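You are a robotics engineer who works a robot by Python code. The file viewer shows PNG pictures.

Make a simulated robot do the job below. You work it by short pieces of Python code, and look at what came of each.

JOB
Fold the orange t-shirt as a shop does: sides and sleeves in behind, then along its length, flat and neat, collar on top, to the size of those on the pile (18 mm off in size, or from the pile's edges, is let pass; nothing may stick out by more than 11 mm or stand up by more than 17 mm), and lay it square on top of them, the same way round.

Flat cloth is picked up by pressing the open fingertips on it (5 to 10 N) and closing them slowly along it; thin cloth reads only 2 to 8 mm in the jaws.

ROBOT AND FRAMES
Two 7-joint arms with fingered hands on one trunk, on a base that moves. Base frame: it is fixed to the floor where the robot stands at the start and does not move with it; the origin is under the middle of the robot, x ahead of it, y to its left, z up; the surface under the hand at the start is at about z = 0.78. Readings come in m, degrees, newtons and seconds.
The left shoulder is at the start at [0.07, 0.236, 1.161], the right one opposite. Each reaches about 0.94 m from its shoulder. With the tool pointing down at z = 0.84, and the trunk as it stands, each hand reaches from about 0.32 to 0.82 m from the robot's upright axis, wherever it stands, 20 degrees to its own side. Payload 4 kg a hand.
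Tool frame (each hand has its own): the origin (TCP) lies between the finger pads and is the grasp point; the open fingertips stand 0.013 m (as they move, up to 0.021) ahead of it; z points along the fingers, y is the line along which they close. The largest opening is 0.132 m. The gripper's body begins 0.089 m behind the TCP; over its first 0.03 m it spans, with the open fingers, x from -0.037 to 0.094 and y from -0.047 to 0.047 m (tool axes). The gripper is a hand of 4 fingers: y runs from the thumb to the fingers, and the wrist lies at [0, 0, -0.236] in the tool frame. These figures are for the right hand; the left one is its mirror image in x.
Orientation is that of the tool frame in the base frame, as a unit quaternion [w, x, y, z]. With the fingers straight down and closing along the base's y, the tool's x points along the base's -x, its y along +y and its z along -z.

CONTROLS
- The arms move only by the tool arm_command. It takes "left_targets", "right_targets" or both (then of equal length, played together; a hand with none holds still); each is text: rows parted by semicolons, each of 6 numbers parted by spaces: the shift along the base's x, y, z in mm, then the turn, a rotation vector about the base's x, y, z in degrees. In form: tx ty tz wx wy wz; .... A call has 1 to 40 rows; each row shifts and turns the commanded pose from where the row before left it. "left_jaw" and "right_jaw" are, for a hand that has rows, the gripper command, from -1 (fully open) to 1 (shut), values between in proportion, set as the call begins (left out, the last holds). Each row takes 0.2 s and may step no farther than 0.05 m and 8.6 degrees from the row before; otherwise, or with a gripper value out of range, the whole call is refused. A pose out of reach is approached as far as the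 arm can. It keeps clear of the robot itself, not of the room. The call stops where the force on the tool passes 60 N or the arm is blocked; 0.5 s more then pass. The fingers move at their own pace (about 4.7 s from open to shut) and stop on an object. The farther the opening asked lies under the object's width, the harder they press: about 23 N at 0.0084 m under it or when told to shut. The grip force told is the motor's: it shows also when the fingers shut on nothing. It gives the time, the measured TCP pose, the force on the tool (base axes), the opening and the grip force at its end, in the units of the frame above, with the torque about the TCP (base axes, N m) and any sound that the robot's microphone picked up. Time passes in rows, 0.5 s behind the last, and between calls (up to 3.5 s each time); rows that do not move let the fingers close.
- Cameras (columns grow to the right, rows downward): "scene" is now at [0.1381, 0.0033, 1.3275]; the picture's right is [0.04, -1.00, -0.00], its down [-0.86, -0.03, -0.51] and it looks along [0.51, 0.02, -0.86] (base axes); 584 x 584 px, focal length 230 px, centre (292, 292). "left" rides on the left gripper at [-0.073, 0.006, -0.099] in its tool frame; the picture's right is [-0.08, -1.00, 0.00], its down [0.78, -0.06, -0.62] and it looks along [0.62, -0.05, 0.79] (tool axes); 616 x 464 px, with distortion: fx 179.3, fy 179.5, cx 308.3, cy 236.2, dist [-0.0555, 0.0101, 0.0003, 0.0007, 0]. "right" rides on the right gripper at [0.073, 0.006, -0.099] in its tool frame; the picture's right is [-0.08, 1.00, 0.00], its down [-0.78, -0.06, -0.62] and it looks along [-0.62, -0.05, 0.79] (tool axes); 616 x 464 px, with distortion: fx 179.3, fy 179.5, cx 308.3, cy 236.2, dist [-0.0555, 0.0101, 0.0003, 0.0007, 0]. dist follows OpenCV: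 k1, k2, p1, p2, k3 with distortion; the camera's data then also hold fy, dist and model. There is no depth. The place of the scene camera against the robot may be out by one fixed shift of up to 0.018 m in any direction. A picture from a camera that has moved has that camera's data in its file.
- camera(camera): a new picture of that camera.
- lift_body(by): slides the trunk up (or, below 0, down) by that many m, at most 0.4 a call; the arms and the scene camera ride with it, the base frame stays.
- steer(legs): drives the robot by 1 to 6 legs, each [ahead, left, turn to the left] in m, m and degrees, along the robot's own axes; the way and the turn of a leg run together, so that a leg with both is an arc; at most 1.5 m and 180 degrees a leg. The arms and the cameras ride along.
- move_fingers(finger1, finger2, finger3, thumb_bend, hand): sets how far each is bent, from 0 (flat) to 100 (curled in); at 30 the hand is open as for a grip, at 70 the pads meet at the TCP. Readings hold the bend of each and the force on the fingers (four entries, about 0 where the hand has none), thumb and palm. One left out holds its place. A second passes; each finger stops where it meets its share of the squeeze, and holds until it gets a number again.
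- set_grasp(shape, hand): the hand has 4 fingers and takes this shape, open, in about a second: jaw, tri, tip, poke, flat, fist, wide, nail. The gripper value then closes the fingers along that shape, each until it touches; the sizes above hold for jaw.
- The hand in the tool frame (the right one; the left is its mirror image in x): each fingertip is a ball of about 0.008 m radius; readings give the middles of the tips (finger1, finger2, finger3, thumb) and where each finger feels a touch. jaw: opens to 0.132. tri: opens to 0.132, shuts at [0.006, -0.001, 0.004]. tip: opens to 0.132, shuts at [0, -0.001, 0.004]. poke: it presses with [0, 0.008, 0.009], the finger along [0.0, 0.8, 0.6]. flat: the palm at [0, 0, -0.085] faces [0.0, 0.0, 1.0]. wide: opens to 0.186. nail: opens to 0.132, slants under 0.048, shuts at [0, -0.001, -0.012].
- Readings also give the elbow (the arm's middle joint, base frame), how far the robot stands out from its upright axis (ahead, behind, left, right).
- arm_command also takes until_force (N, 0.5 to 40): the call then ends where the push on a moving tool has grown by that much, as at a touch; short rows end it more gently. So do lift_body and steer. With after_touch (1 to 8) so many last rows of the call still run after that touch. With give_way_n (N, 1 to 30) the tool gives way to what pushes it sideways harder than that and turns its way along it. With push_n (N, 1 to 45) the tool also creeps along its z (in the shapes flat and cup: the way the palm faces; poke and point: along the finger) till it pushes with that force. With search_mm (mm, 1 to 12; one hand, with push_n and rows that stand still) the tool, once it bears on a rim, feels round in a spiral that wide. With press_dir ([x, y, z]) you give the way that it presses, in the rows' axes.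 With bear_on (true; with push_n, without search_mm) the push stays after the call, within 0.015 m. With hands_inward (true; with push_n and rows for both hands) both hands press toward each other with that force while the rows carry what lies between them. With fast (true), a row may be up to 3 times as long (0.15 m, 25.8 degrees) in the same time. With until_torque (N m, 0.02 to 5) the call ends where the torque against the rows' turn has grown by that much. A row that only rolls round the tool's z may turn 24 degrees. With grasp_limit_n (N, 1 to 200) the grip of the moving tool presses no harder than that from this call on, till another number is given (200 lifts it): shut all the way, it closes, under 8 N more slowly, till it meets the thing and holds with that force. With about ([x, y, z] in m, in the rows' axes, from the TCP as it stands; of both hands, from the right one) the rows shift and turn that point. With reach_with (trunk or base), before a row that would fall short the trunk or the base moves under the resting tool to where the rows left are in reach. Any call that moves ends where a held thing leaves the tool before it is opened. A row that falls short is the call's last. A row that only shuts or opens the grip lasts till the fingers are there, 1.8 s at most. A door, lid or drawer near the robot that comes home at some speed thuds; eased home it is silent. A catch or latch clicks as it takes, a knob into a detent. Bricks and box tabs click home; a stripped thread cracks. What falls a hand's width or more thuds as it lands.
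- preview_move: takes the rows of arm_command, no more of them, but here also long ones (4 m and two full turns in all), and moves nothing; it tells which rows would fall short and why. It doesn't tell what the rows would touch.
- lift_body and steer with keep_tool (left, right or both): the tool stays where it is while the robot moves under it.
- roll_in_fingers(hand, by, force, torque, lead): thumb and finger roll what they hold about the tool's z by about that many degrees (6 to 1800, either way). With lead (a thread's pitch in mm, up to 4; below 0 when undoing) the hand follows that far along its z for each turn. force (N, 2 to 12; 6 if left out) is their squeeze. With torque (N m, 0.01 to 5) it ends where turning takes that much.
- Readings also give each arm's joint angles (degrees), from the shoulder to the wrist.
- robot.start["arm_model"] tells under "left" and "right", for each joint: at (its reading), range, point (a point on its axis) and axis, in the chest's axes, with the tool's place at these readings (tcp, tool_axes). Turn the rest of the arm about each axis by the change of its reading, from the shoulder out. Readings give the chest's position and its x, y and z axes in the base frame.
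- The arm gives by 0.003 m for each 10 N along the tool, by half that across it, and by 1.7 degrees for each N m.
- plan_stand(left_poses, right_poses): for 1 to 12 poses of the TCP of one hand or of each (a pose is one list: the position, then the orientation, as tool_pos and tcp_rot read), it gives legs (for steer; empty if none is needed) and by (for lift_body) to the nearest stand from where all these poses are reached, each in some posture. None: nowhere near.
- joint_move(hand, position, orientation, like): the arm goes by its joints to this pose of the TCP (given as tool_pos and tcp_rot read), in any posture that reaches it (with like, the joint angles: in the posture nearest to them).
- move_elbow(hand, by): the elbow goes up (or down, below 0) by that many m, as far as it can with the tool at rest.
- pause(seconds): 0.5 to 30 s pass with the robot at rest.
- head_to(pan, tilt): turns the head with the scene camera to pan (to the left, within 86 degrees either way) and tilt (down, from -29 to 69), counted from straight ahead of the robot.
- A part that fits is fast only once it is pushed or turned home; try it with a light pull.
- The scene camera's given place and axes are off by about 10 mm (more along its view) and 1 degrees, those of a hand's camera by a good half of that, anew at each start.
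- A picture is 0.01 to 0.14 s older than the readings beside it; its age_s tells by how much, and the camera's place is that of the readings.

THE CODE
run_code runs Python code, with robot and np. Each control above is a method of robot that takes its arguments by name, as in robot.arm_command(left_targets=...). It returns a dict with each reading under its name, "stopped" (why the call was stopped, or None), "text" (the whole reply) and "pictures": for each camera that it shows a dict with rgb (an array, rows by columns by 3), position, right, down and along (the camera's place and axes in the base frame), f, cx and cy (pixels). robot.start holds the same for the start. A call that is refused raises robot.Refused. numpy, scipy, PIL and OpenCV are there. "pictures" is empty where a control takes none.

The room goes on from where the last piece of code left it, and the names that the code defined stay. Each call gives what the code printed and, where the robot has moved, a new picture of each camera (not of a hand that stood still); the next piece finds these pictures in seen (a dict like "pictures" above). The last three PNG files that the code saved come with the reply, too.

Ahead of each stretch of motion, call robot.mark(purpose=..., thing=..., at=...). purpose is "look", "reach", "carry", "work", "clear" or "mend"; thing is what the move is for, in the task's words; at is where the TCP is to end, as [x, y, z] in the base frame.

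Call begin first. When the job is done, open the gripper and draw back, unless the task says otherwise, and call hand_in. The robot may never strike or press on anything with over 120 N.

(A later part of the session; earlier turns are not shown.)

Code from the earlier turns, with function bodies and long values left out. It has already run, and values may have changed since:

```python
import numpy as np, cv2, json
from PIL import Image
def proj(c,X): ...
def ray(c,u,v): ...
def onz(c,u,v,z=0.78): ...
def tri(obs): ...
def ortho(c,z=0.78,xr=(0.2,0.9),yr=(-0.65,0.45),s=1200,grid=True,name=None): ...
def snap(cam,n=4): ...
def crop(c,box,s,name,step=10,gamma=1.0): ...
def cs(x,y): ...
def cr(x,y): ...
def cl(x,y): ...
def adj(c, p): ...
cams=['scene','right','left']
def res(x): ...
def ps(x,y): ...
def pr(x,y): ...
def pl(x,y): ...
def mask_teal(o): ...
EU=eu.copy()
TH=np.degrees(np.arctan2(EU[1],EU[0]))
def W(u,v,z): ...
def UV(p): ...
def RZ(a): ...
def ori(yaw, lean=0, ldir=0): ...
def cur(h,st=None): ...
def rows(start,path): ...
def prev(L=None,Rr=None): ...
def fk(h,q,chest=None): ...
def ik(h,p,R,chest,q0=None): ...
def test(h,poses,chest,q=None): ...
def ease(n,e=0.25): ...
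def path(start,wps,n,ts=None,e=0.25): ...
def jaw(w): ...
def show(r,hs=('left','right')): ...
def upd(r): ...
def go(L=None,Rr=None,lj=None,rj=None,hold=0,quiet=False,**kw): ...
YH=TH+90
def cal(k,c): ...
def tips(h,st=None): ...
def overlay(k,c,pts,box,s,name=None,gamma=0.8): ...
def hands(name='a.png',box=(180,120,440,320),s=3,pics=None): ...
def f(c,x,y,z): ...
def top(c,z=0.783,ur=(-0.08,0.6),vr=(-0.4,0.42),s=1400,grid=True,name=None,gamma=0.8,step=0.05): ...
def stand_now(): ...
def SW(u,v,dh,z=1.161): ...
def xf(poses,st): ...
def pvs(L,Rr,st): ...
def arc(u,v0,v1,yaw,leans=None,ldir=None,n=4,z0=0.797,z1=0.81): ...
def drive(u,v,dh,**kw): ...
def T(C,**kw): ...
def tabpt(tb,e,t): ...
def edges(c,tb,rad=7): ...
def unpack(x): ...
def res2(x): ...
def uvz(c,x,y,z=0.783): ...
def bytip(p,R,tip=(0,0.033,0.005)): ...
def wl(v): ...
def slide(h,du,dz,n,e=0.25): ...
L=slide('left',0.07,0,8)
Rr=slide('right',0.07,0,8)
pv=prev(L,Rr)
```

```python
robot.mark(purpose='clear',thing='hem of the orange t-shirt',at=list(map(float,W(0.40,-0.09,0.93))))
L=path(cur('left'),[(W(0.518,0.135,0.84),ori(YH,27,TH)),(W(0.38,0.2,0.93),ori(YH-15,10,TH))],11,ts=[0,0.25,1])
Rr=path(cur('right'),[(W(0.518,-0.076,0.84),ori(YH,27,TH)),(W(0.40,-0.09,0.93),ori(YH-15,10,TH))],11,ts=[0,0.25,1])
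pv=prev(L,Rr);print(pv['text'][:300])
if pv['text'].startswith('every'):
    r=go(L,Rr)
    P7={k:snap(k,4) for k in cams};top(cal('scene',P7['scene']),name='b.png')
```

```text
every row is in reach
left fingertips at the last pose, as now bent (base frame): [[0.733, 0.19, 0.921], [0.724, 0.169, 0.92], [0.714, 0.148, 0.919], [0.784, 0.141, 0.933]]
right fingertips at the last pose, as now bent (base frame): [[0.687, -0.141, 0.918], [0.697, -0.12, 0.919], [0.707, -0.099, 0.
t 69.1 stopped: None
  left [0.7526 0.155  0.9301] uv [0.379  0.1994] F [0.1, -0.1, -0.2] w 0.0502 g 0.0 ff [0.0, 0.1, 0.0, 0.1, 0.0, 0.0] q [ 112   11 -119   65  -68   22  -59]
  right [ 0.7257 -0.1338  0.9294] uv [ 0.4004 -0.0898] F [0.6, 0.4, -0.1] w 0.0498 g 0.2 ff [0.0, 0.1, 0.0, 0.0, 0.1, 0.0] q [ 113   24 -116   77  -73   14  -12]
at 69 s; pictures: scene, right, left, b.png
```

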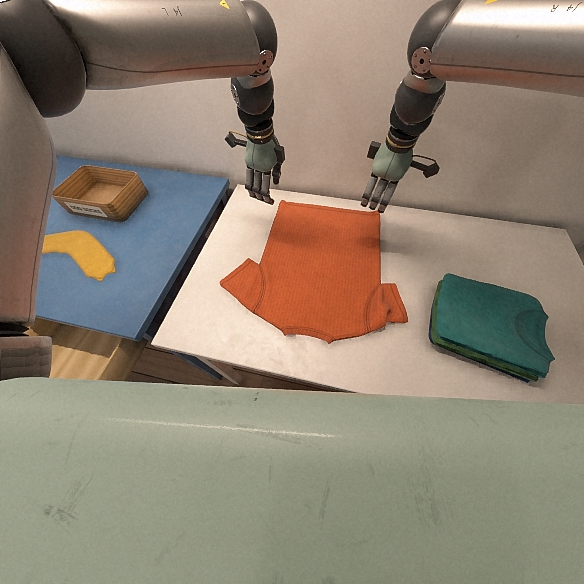

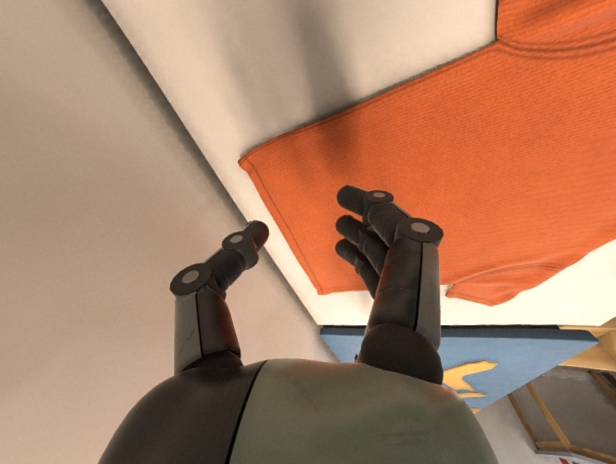

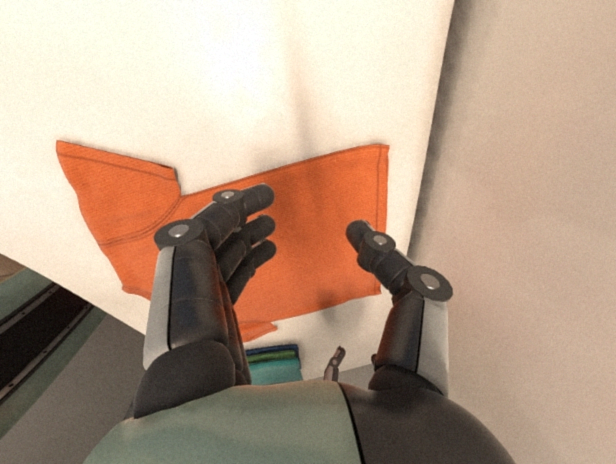

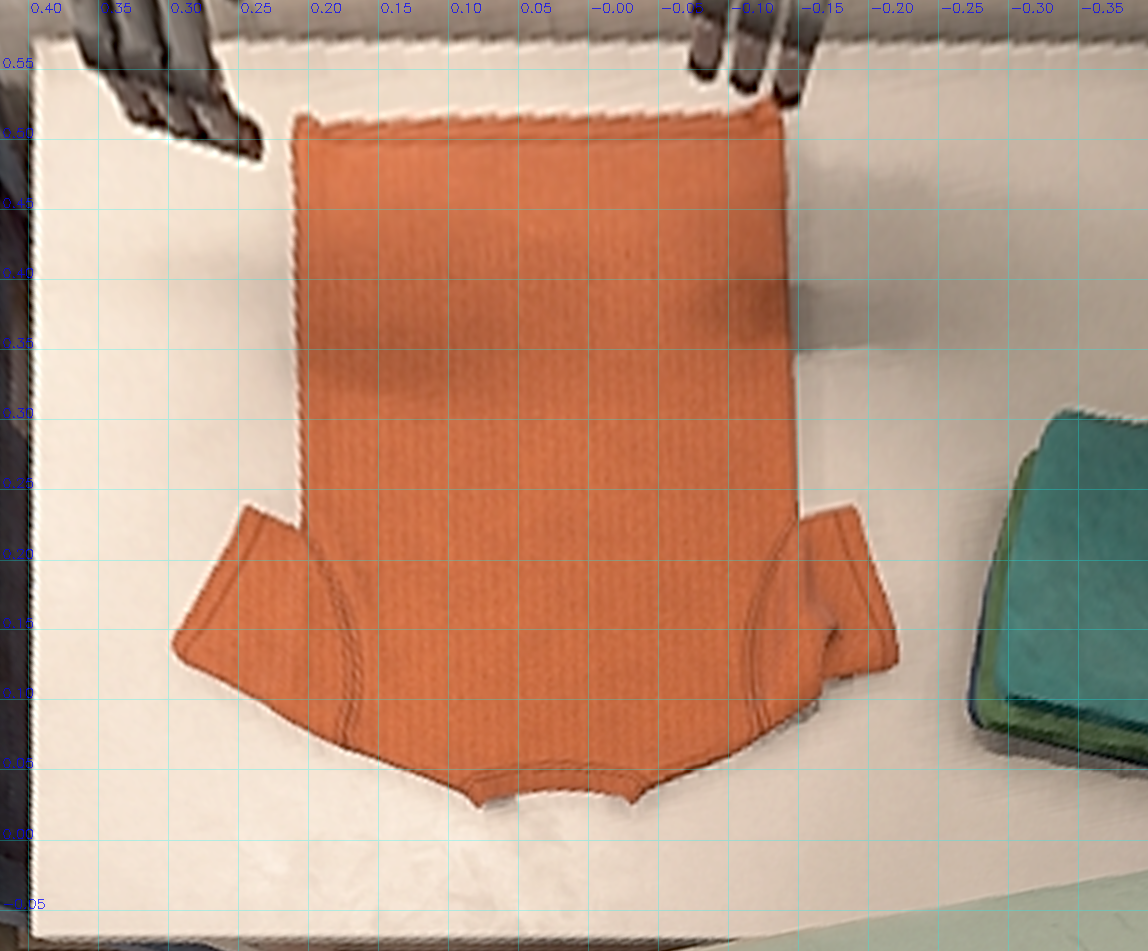

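```python
def omask(o):
    h=cv2.cvtColor(o,cv2.COLOR_RGB2HSV);return ((h[...,0]<14)|(h[...,0]>175))&(h[...,1]>115)&(h[...,2]>45)
def outline(c,z=0.783,us=np.arange(0.05,0.53,0.03),ur=(-0.08,0.6),vr=(-0.4,0.42),s=2000):
    o=top(c,z,ur,vr,s,grid=False,gamma=1);m=omask(o);m=cv2.morphologyEx(m.astype(np.uint8),cv2.MORPH_OPEN,np.ones((5,5)))
    out=[]
    for u in us:
        r=int((ur[1]-u)*s);idx=np.where(m[r])[0]
        if len(idx): out.append((u,vr[1]-idx[0]/s,vr[1]-(idx[-1]+1)/s))
    return np.array(out)
for k in cams:
    a=outline(cal(k,P7[k]));print(k);print(np.c_[a,a[:,1]-a[:,2],(a[:,1]+a[:,2])/2].round(3).T)
YS=TH+1.5
def foldpath(u,vs,ve,zs,ze,hap,yaw,lean_end,sgn,n=6,du=0.0,lean0=-3):
    # sgn=+1: left side folded toward -v. lean>0: fingers point outward (wrist leads)
    out=[];c=(vs+ve)/2;r=(vs-ve)/2
    for i in range(n+1):
        t=i/n;a=np.pi*t
        out.append((W(u+du*t,c+r*np.cos(a),zs+(ze-zs)*t+hap*np.sin(a)),ori(yaw,lean0+(lean_end-lean0)*t,YS+90*sgn)))
    return out
for st in [(-0.2,0.02,12),(-0.2,0.02,18),(-0.2,0.02,24),(-0.22,0.03,20),(-0.18,0.0,20)]:
  for ln in (0,20):
    near=foldpath(0.157,0.273,0.03,0.797,0.81,0.105,YS,ln,1);far=foldpath(0.478,0.197,0.115,0.797,0.812,0.035,YS,50,1)
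    near=[(near[0][0]+[0,0,0.1],near[0][1])]+near;far=[(far[0][0]+[0,0,0.1],far[0][1])]+far
    print(st,ln,pvs(near,far,SW(*st))[:330])
```

```text
scene
[[ 0.05   0.08   0.11   0.14   0.17   0.2    0.23   0.26   0.29   0.32   0.35   0.38   0.41   0.44   0.47   0.5    0.53 ]
 [ 0.132  0.204  0.255  0.297  0.281  0.263  0.249  0.204  0.206  0.206  0.208  0.208  0.209  0.21   0.21   0.25   0.27 ]
 [-0.078 -0.134 -0.168 -0.221 -0.214 -0.203 -0.195 -0.15  -0.149 -0.148 -0.147 -0.145 -0.144 -0.142 -0.143 -0.141 -0.134]
 [ 0.211  0.338  0.423  0.518  0.495  0.466  0.444  0.354  0.355  0.354  0.354  0.353  0.353  0.352  0.353  0.392  0.404]
 [ 0.027  0.035  0.044  0.038  0.033  0.03   0.027  0.027  0.029  0.029  0.03   0.032  0.033  0.034  0.034  0.055  0.068]]
right
[[ 0.05   0.08   0.11   0.14   0.17   0.2    0.23   0.26   0.29   0.32   0.35   0.38   0.41   0.44   0.47   0.5  ]
 [ 0.142  0.221  0.274  0.304  0.286  0.268  0.257  0.126  0.035  0.002  0.206  0.28   0.212  0.212  0.214  0.221]
 [ 0.103  0.04  -0.024 -0.085 -0.138 -0.154 -0.168 -0.145 -0.143 -0.141 -0.14  -0.138 -0.138 -0.138 -0.137 -0.134]
 [ 0.038  0.182  0.298  0.389  0.424  0.422  0.425  0.27   0.178  0.143  0.346  0.418  0.35   0.35   0.351  0.356]
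 [ 0.123  0.131  0.125  0.109  0.074  0.057  0.045 -0.009 -0.054 -0.07   0.033  0.071  0.037  0.037  0.038  0.043]]
left
[[ 0.05   0.08   0.11   0.14   0.17   0.2    0.23   0.26   0.29   0.32   0.35   0.38   0.41   0.44   0.47   0.5  ]
 [ 0.124  0.199  0.248  0.294  0.278  0.261  0.244  0.204  0.204  0.206  0.206  0.208  0.208  0.209  0.209  0.206]
 [ 0.036  0.068 -0.254 -0.227 -0.219 -0.207 -0.202 -0.155 -0.156 -0.158 -0.158 -0.156 -0.154 -0.147 -0.15  -0.153]
 [ 0.088  0.131  0.503  0.521  0.498  0.469  0.446  0.359  0.36   0.363  0.364  0.363  0.362  0.356  0.359  0.359]
 [ 0.08   0.134 -0.003  0.033  0.03   0.027  0.021  0.025  0.024  0.024  0.024  0.026  0.027  0.031  0.03   0.027]]
(-0.2, 0.02, 12) 0 right hand would fall short: row 1, 2, 3 (row 1: joint 3 at its end (1 is at the shoulder); short by 0.059 m and 19.0 degrees; another posture of the arm reaches the last pose; with reach_with the robot looks for a place from which the rows are in reach)
(-0.2, 0.02, 12) 20 right hand would fall short: row 1, 2, 3 (row 1: joint 3 at its end (1 is at the shoulder); short by 0.059 m and 19.0 degrees; another posture of the arm reaches the last pose; with reach_with the robot looks for a place from which the rows are in reach)
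(-0.2, 0.02, 18) 0 right hand would fall short: row 1, 2 (row 1: joint 3 at its end (1 is at the shoulder); short by 0.017 m and 8.0 degrees; another posture of the arm reaches the last pose; with reach_with the robot looks for a place from which the rows are in reach)
(-0.2, 0.02, 18) 20 left hand would fall short: row 8 (row 8: the arm would meet the robot's body; short by 0.024 m and 2.0 degrees; the last pose is in reach with the trunk moved by -0.45 m; with reach_with the robot looks for a place from which the rows are in reach)
right hand would fall short: row 1, 2 (row 1: joint 3 at its end (1 is at the sh
(-0.2, 0.02, 24) 0 every row is in reach
(-0.2, 0.02, 24) 20 left hand would fall short: row 7, 8 (row 7: the arm would meet the robot's body; short by 0.028 m and 2.0 degrees; no clear posture reaches the last pose from here; it does with the base -0.071 m ahead and -0.071 to the left; it does with the tool turned by [-14.0, 6.0, 0.0] degrees about the base axes; with reach_with the robo
(-0.22, 0.03, 20) 0 right hand would fall short: row 1, 2 (row 1: joint 3 at its end (1 is at the shoulder); short by 0.018 m and 11.0 degrees; another posture of the arm reaches the last pose; with reach_with the robot looks for a place from which the rows are in reach)
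(-0.22, 0.03, 20) 20 left hand would fall short: row 8 (row 8: the arm would meet the robot's body; short by 0.053 m and 4.0 degrees; no clear posture reaches the last pose from here; it does with the base -0.071 m ahead and -0.071 to the left; it does with the tool turned by [-14.0, 5.0, 0.0] degrees about the base axes; with reach_with the robot l
(-0.18, 0.0, 20) 0 every row is in reach
(-0.18, 0.0, 20) 20 left hand would fall short: row 8 (row 8: the arm would meet the robot's body; short by 0.015 m and 1.0 degrees; the last pose is in reach with the trunk moved by 0.2 m; with reach_with the robot looks for a place from which the rows are in reach)
at 69 s; pictures: scene
```

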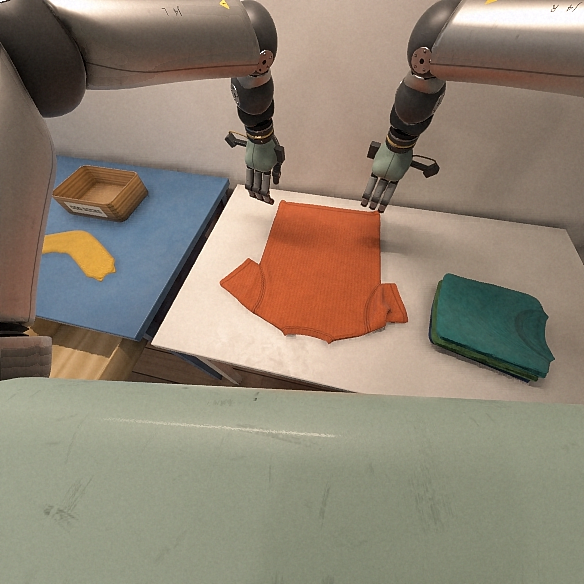

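```python
st=SW(-0.185,0.025,22)
near=foldpath(0.157,0.273,0.03,0.797,0.81,0.105,YS,10,1);far=foldpath(0.478,0.197,0.115,0.797,0.812,0.035,YS,50,1)
nl=(near[0][0]+[0,0,0.06],near[0][1]);fr=(far[0][0]+[0,0,0.06],far[0][1])
print(pvs([nl]+near,[fr]+far,st))
tl=xf([nl],st)[0];tr=xf([fr],st)[0];print(UV(tl[0]),UV(tr[0]))
L=path(cur('left'),[tl],16);Rr=path(cur('right'),[tr],16)
pv=prev(L,Rr);print(pv['text'][:300])
if pv['text'].startswith('every'):
    robot.mark(purpose='reach',thing='left sleeve and side of the orange t-shirt',at=list(map(float,far[0][0])))
    r=go(L,Rr,jaw(0.038),jaw(0.038))
    r=drive(-0.185,0.025,22)
    P8={k:snap(k,3) for k in cams}
    Image.fromarray(np.hstack([top(cal('left',P8['left']),ur=(0.05,0.3),vr=(0.13,0.36),s=3000,step=0.02),top(cal('right',P8['right']),ur=(0.33,0.58),vr=(0.07,0.3),s=3000,step=0.02)])).save('a.png')
```

```text
every row is in reach
[0.0979 0.1623] [0.3955 0.02  ]
every row is in reach
left fingertips at the last pose, as now bent (base frame): [[0.502, 0.188, 0.85], [0.48, 0.196, 0.85], [0.458, 0.204, 0.85], [0.456, 0.133, 0.855]]
right fingertips at the last pose, as now bent (base frame): [[0.728, 0.014, 0.85], [0.75, 0.006, 0.85], [0.772, -0.002, 0.849], 
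t 73.5 stopped: None
  left [0.4682 0.1658 0.8566] uv [0.0967 0.1629] F [0.0, -0.2, -0.1] w 0.0386 g 0.1 ff [0.0, 0.0, 0.1, 0.0, 0.1, 0.0] q [ 118   28 -122  127  -58   10 -106]
  right [ 0.7382 -0.024   0.8561] uv [0.3945 0.0205] F [1.1, 0.2, 0.3] w 0.0386 g 0.0 ff [0.1, 0.1, 0.0, 0.1, 0.1, 0.0] q [ 101   -5 -127   41  -75   34   66]
t 75.4 stopped: None
  left [0.5412 0.2671 0.8569] uv [0.1519 0.2749] F [-0.1, -0.3, -0.1] w 0.0386 g 0.0 ff [0.0, 0.0, 0.0, 0.0, 0.1, 0.0] q [ 118   28 -122  127  -58   10 -106]
  right [0.8461 0.1408 0.8568] uv [0.4735 0.201 ] F [0.6, 0.4, 0.1] w 0.0386 g 0.0 ff [0.1, 0.0, 0.0, 0.0, 0.1, 0.0] q [ 101   -5 -127   40  -75   35   66]
base [0.1648, 0.0707, 12.8] [-0.187  0.019] 22.4
Traceback (most recent call last):
  File "code37", line 14, in <module>
    Image.fromarray(np.hstack([top(cal('left',P8['left']),ur=(0.05,0.3),vr=(0.13,0.36),s=3000,step=0.02),top(cal('right',P8['right']),ur=(0.33,0.58),vr=(0.07,0.3),s=3000,step=0.02)])).save('a.png')
                    ~~~~~~~~~^^^^^^^^^^^^^^^^^^^^^^^^^^^^^^^^^^^^^^^^^^^^^^^^^^^^^^^^^^^^^^^^^^^^^^^^^^^^^^^^^^^^^^^^^^^^^^^^^^^^^^^^^^^^^^^^^^^^^^^^^^^^^^^^^^^^^^^^^^^^^^^^^^^^^^^^^
ValueError: all the input array dimensions except for the concatenation axis must match exactly, but along dimension 0, the array at index 0 has size 750 and the array at index 1 has size 749
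at 75 s; pictures: scene, right, left
```

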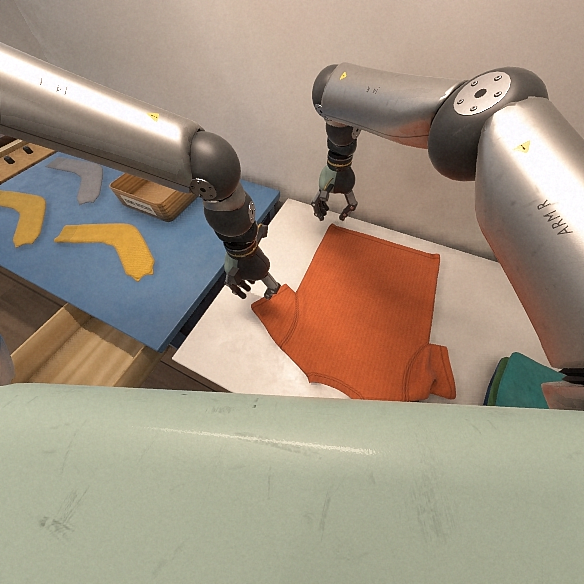

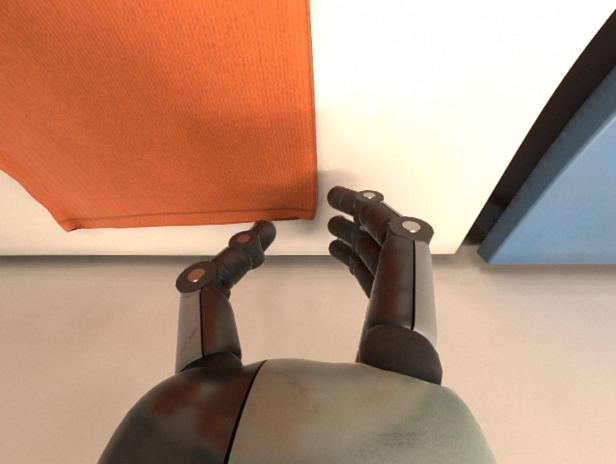

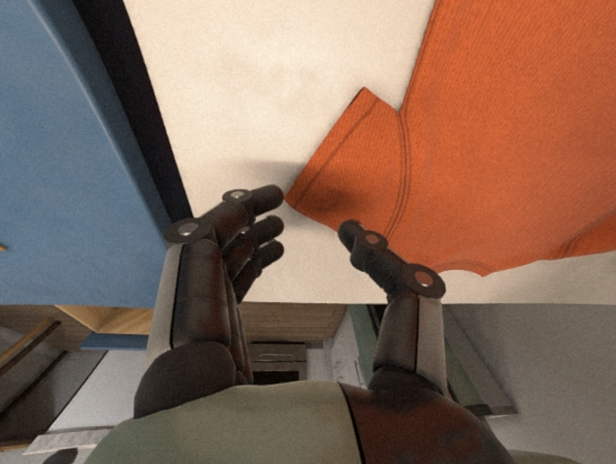

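```python
def hcat(ims,name):
    H=min(i.shape[0] for i in ims);Image.fromarray(np.hstack([i[:H] for i in ims])).save(name)
hcat([top(cal('left',P8['left']),ur=(0.05,0.3),vr=(0.13,0.36),s=3000,step=0.02),top(cal('right',P8['right']),ur=(0.33,0.58),vr=(0.07,0.3),s=3000,step=0.02)],'a.png')
top(cal('scene',P8['scene']),name='b.png')
# the hand cameras against their own fingertips
ims=[overlay(k,cal(k,P8[k]),list(tips(k)),(220,160,400,290),4) for k in ('left','right')];hcat(ims,'c.png')
```

```text
at 75 s; pictures: a.png, b.png, c.png
```

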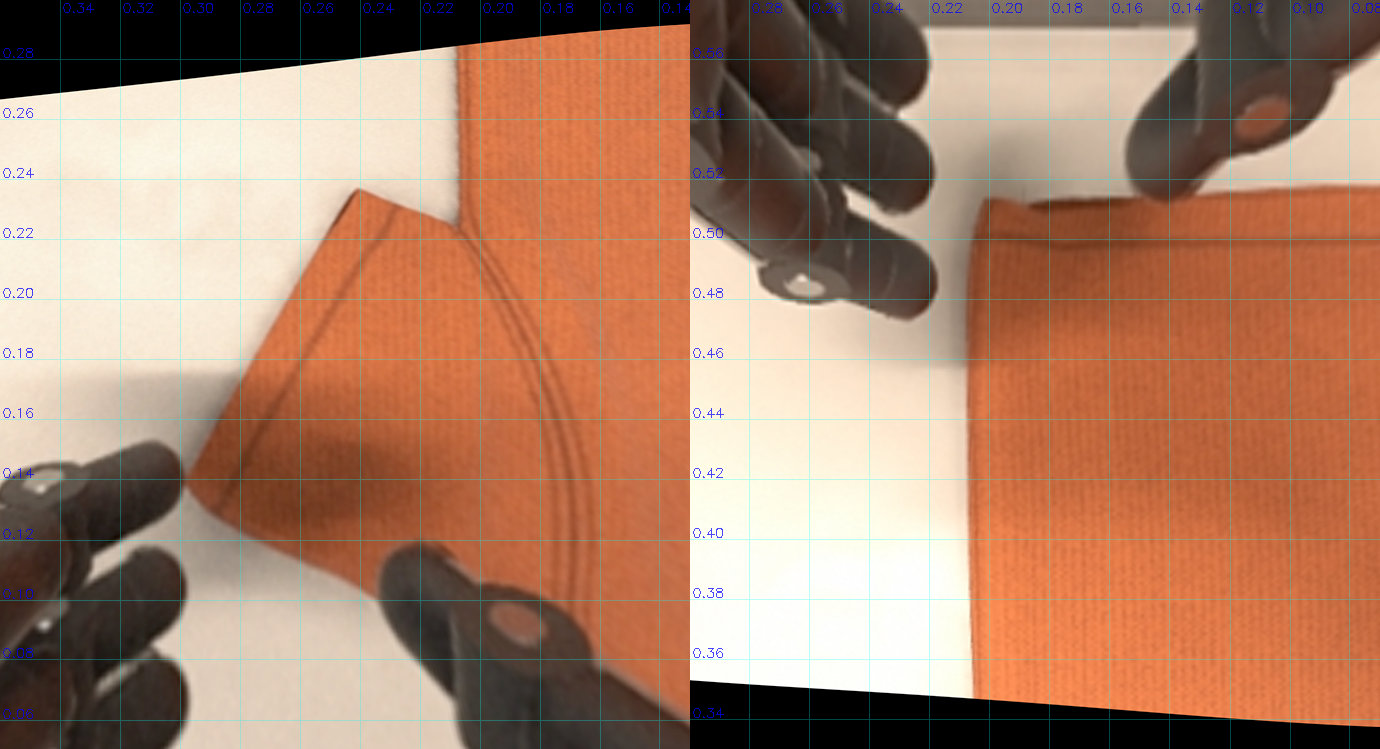

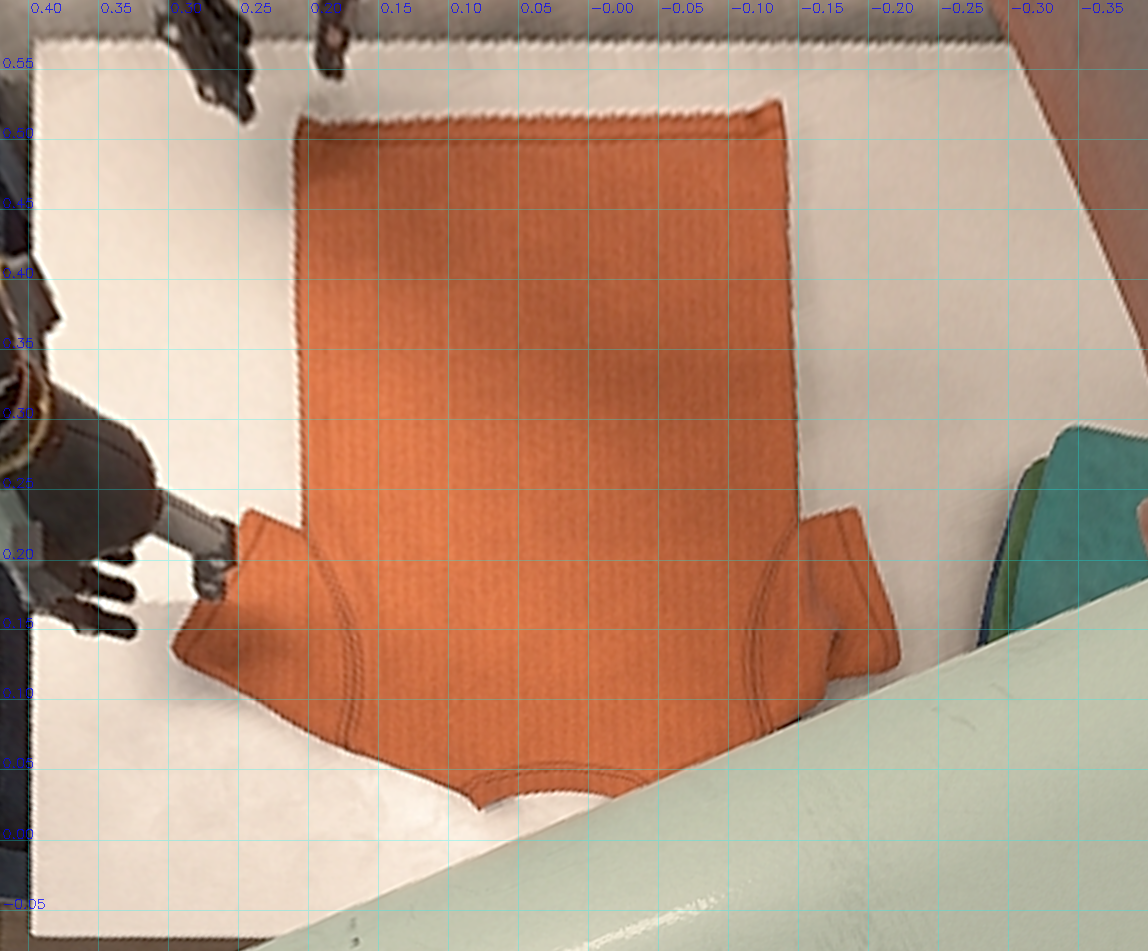

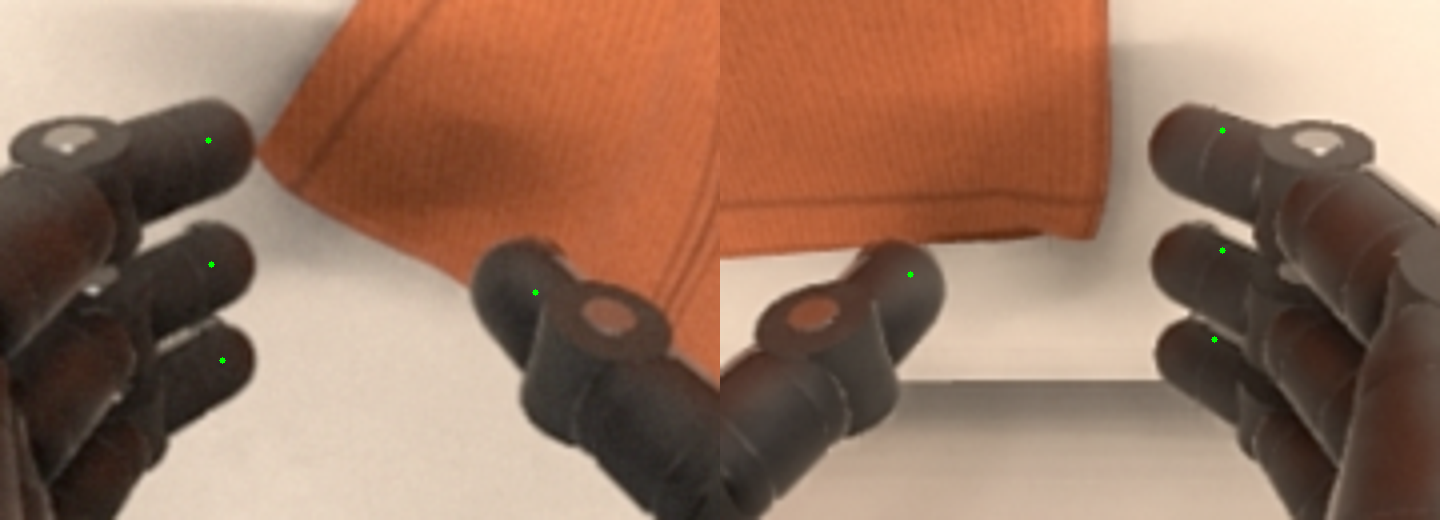

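```python
Rp=ori(YS,-3,YS+90)
tl=(W(0.151,0.277,0.798),Rp);tr=(W(0.478,0.197,0.798),Rp)
r=go(path(cur('left'),[tl],6),path(cur('right'),[tr],6))
r=go([],[],hold=5,push_n=6)
Q1={k:snap(k,1) for k in ('left','right')}
if min(r['left_force'][2],r['right_force'][2])>3.5:
    r=go([],[],lj=1,rj=1,hold=4,push_n=6)
    print(r['left_fingertips'],r['right_fingertips'])
    P9={k:snap(k,2) for k in cams}
    hands('a.png',pics=Q1);hands('b.png',pics={k:P9[k] for k in ('left','right')});top(cal('scene',P9['scene']),name='c.png')
```

```text
t 77.1 stopped: None
  left [0.5404 0.2697 0.7977] uv [0.1507 0.2773] F [0.1, -0.1, 0.1] w 0.0386 g 0.1 ff [0.0, 0.0, 0.0, 0.0, 0.0, 0.0] q [ 111   26 -126  124  -56    3 -109]
  right [0.8496 0.1369 0.7979] uv [0.4776 0.1977] F [0.6, 0.3, 0.2] w 0.0386 g 0.1 ff [0.0, 0.0, 0.1, 0.0, 0.1, 0.1] q [  95   -6 -129   36  -71   33   66]
t 78.6 stopped: None
  left [0.5404 0.2692 0.7956] uv [0.1508 0.2768] F [-0.4, 0.8, 8.3] w 0.0383 g 0.0 ff [2.5, 2.6, 3.2, 0.1, 0.1, 0.0] q [ 110   26 -126  124  -56    2 -109]
  right [0.8504 0.1366 0.7934] uv [0.4785 0.1975] F [0.6, 0.8, 7.0] w 0.0386 g 0.1 ff [2.6, 1.9, 2.1, 0.1, 0.0, 0.1] q [  94   -6 -129   36  -70   33   66]
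t 81.9 stopped: None
  left [0.5409 0.2672 0.7966] uv [0.1516 0.2749] F [-0.1, -2.4, 7.5] w 0.0 g 23.0 ff [0.1, 7.4, 0.1, 0.0, 0.1, 0.0] q [ 110   26 -126  124  -56    2 -109]
  right [0.8496 0.1354 0.7934] uv [0.4779 0.1962] F [-0.2, -0.5, 5.5] w 0.0 g 23.1 ff [0.1, 4.9, 0.0, 0.0, 0.0, 0.0] q [  94   -6 -129   36  -71   33   66]
[[-0.0229, -0.0089, -0.0014], [-0.0002, 0.0094, 0.0065], [0.0238, -0.0086, -0.0006], [0.0002, -0.0061, 0.0016]] [[0.0229, -0.0054, 0.0005], [-0.0006, 0.0059, 0.0055], [-0.0216, -0.012, -0.0013], [0.0001, -0.0112, 0.0023]]
at 82 s; pictures: scene, right, left, a.png, b.png, c.png
```

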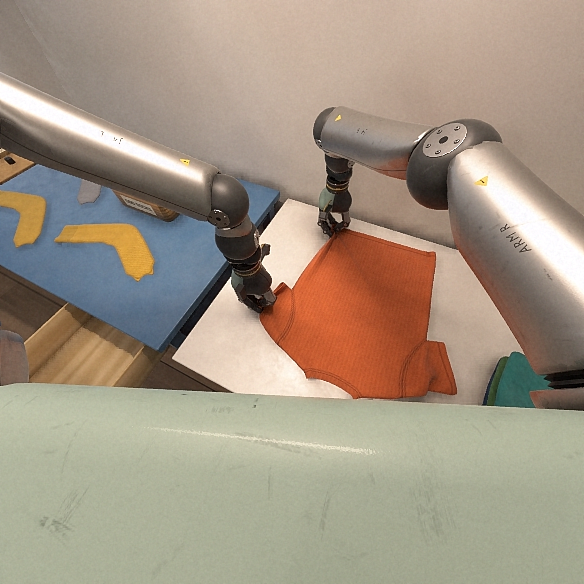

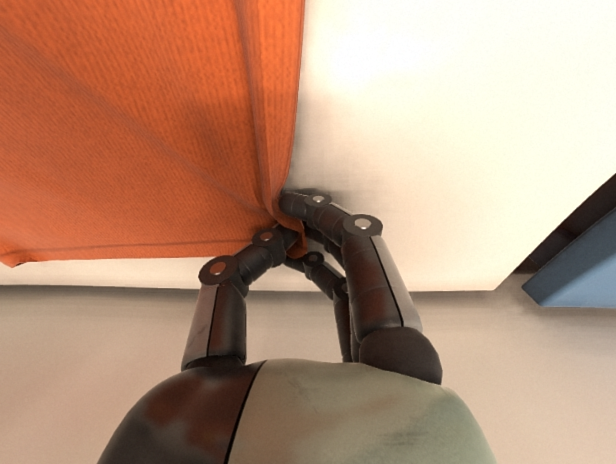

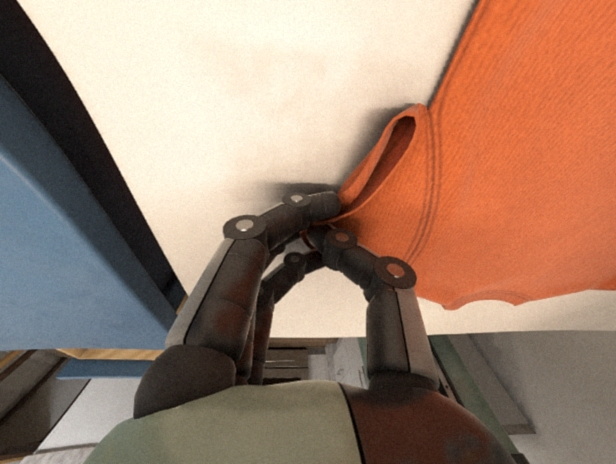

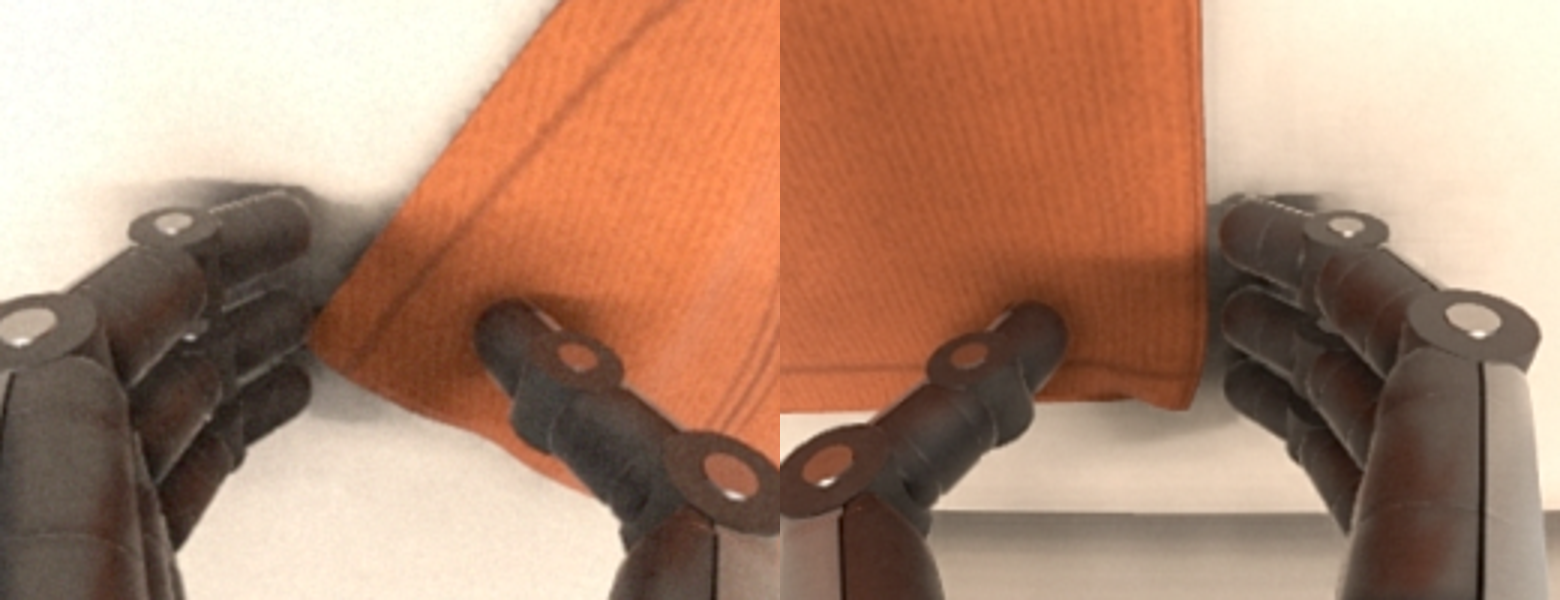

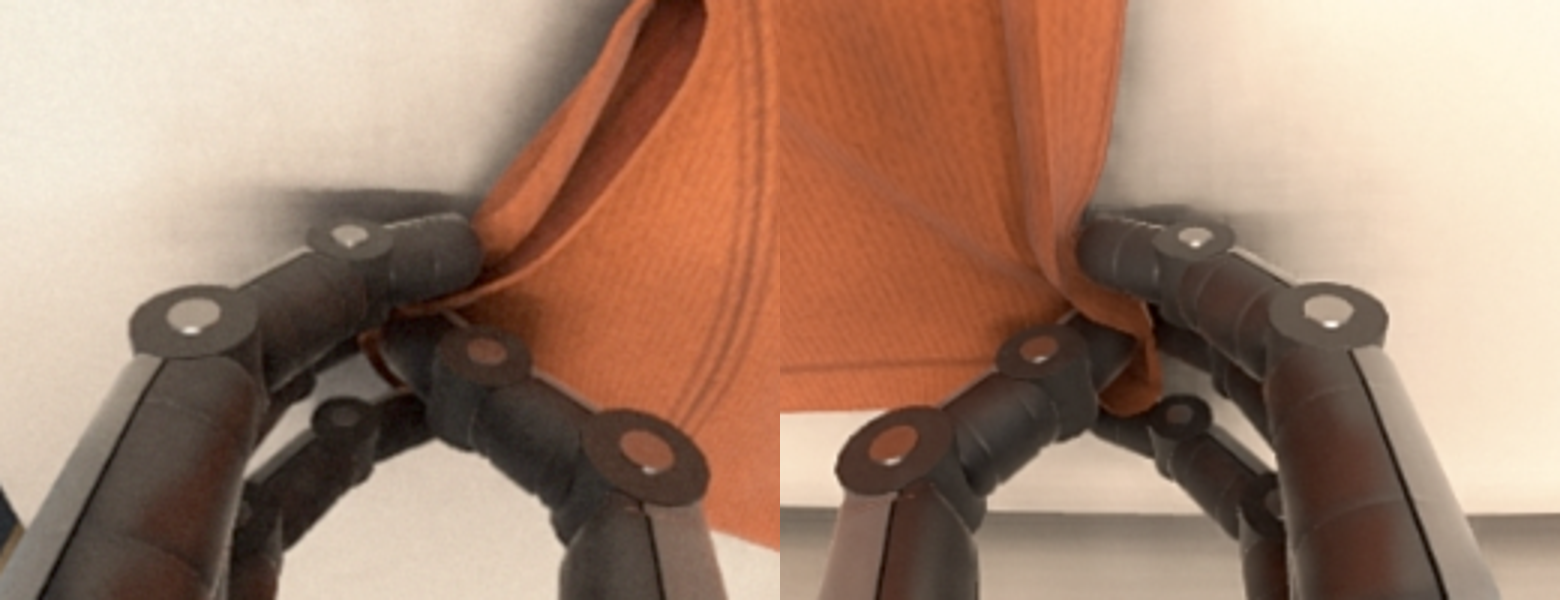

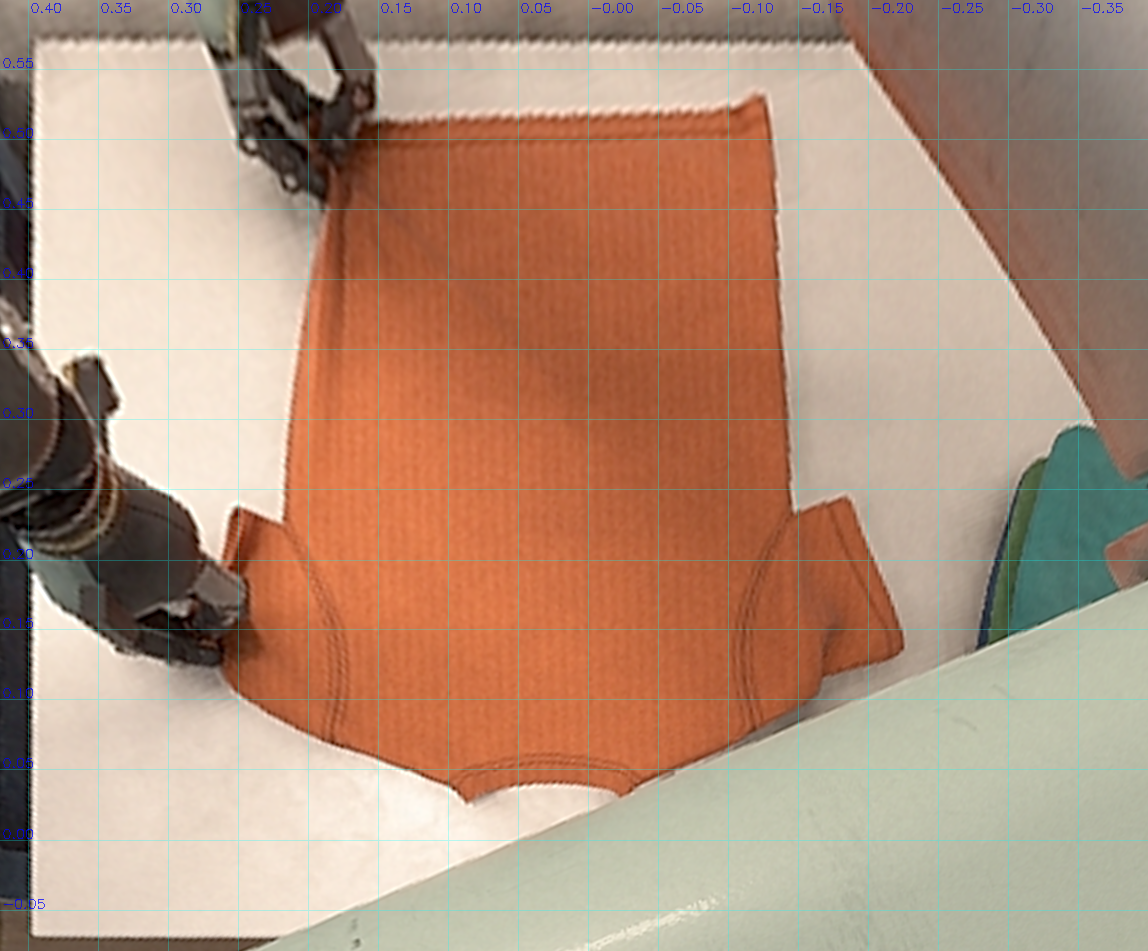

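```python
def arcp(h,ue,ve,ze,hap,yaw,lean_end,sgn,n,lean0=-3,e=0.2,axis=None):
    p,R=cur(h);u0,v0=UV(p);out=[];c=(v0+ve)/2;r=(v0-ve)/2;ax=YS if axis is None else axis
    for t in ease(n,e):
        a=np.pi*t;f=(1-np.cos(a))/2
        out.append((W(u0+(ue-u0)*f,c+r*np.cos(a),p[2]+(ze-p[2])*t+hap*np.sin(a)),ori(yaw,lean0+(lean_end-lean0)*t,ax+90*sgn)))
    return out
for ln in (10,5,0,-5):
    L=arcp('left',0.162,0.002,0.81,0.122,YS,ln,1,26);Rr=arcp('right',0.482,0.093,0.812,0.048,YS,38,1,26)
    pv=prev(L,Rr);print(ln,pv['text'][:200])
    if pv['text'].startswith('every'): break
if pv['text'].startswith('every'):
    robot.mark(purpose='work',thing='fold the left side and sleeve in',at=list(map(float,Rr[-1][0])))
    r=go(L,Rr)
    P10={k:snap(k,3) for k in cams};top(cal('scene',P10['scene']),name='c.png');hands('b.png',pics={k:P10[k] for k in ('left','right')})
```

```text
10 every row is in reach
left fingertips at the last pose, as now bent (base frame): [[0.527, -0.014, 0.807], [0.507, 0.008, 0.802], [0.482, -0.008, 0.806], [0.505, -0.008, 0.805]]
right fingertips at th
t 89.0 stopped: None
  left [ 0.5057 -0.0015  0.8076] uv [0.1615 0.0041] F [0.1, -0.6, 0.3] w 0.0 g 22.7 ff [0.1, 0.0, 0.1, 0.1, 0.0, 0.0] q [  97  -23 -103   94  -84    6  -84]
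  right [0.8369 0.0342 0.8084] uv [0.4822 0.0943] F [0.3, 0.5, 0.2] w 0.0 g 23.0 ff [0.1, 0.1, 0.1, 0.1, 0.1, 0.0] q [  87   48 -104   85  -41   19   63]
at 89 s; pictures: scene, right, left, c.png, b.png
```

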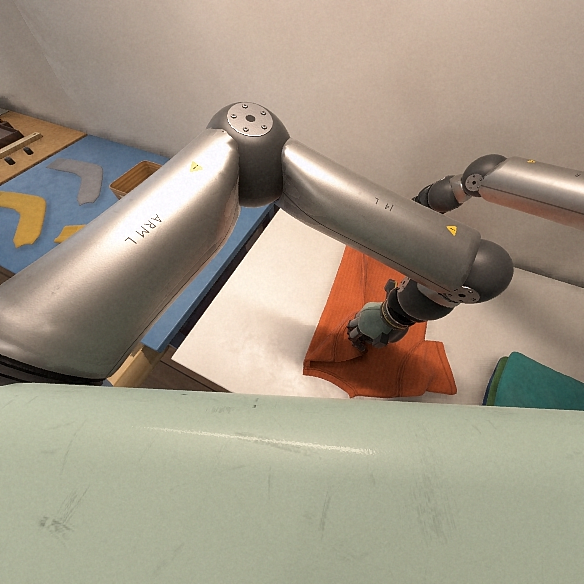

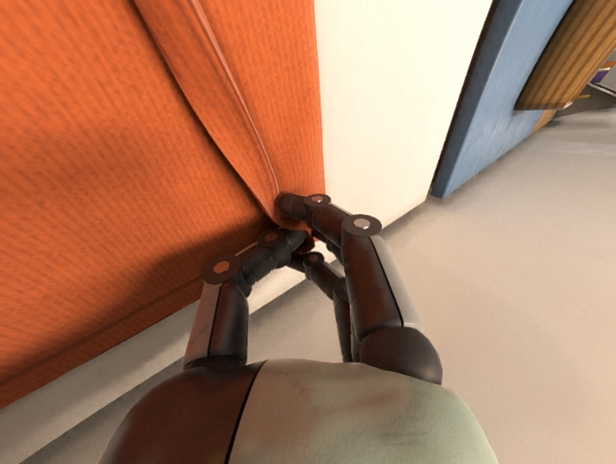

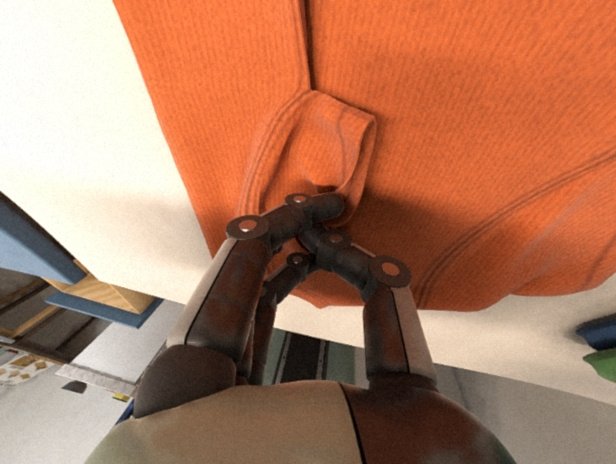

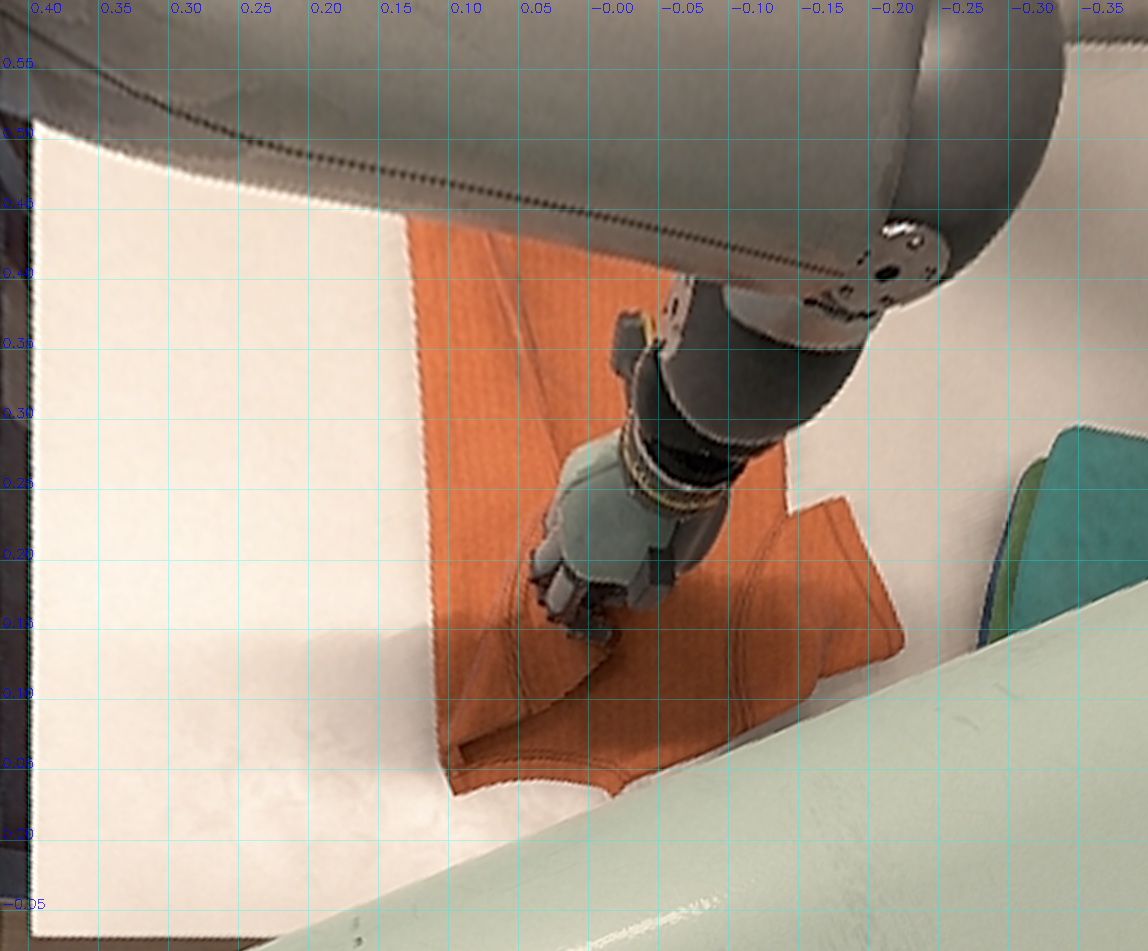

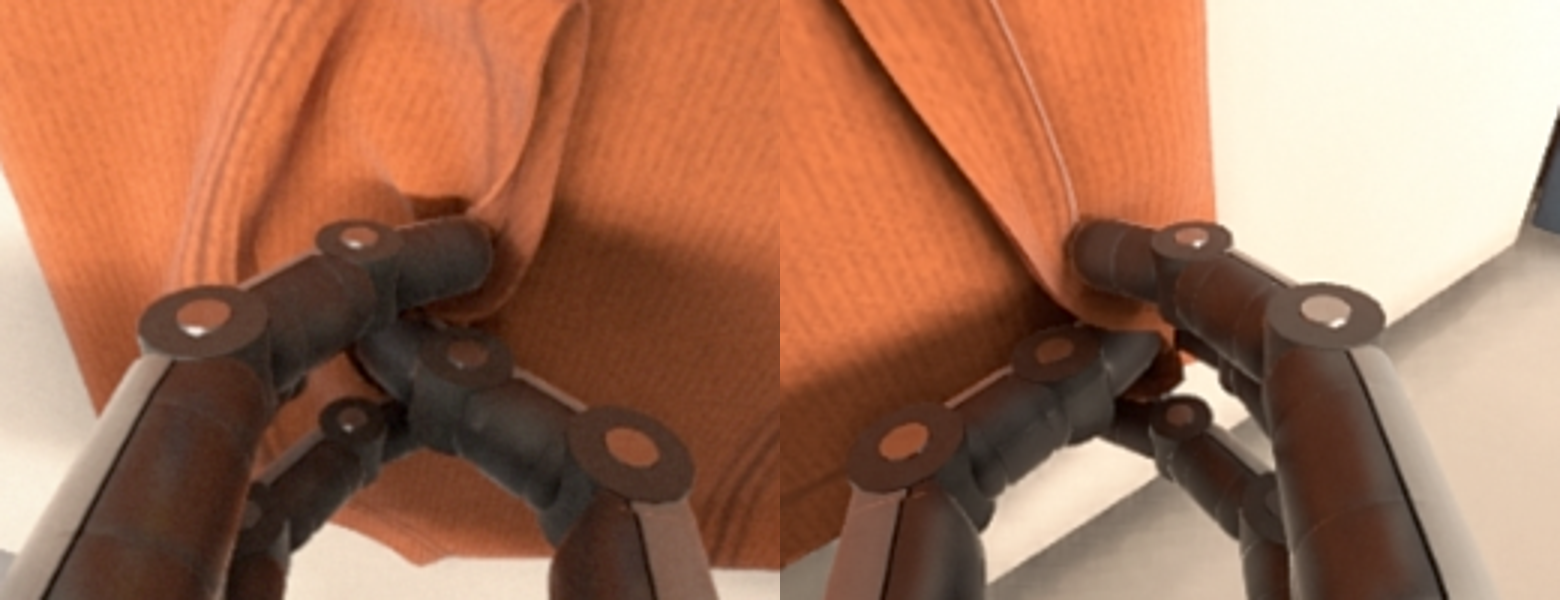

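```python
for k in cams:
    a=outline(cal(k,P10[k]),z=0.787);print(k);print(a.round(3).T)
hcat([top(cal('left',P10['left']),z=0.79,ur=(0.0,0.3),vr=(-0.1,0.16),s=2600,step=0.02),top(cal('right',P10['right']),z=0.79,ur=(0.28,0.58),vr=(-0.08,0.18),s=2600,step=0.02)],'a.png')
crop(P10['left'],(150,40,440,330),4,'b.png',gamma=0.7);crop(P10['right'],(110,0,400,300),4,'c.png',gamma=0.7)
```

```text
scene
[[ 0.05   0.08   0.11   0.14   0.17   0.2    0.23   0.26   0.29   0.32   0.35   0.38   0.41   0.44 ]
 [ 0.102  0.107  0.109  0.11   0.111  0.112  0.113  0.115  0.118  0.12   0.122  0.124  0.126  0.129]
 [-0.055 -0.12  -0.162 -0.224 -0.213 -0.2   -0.187 -0.14  -0.027 -0.029 -0.02  -0.056 -0.054  0.105]]
right
[[ 0.35   0.38   0.41   0.44   0.47   0.5    0.53 ]
 [ 0.38   0.38   0.128  0.129  0.13   0.147  0.161]
 [ 0.374  0.028 -0.004 -0.027 -0.048 -0.069  0.002]]
left
[[ 0.05   0.08   0.11   0.14   0.17   0.2    0.23   0.26 ]
 [ 0.11   0.094  0.109  0.111  0.112  0.115  0.117  0.118]
 [-0.116 -0.143 -0.176 -0.22  -0.208 -0.175 -0.14  -0.104]]
at 89 s; pictures: a.png, b.png, c.png
```

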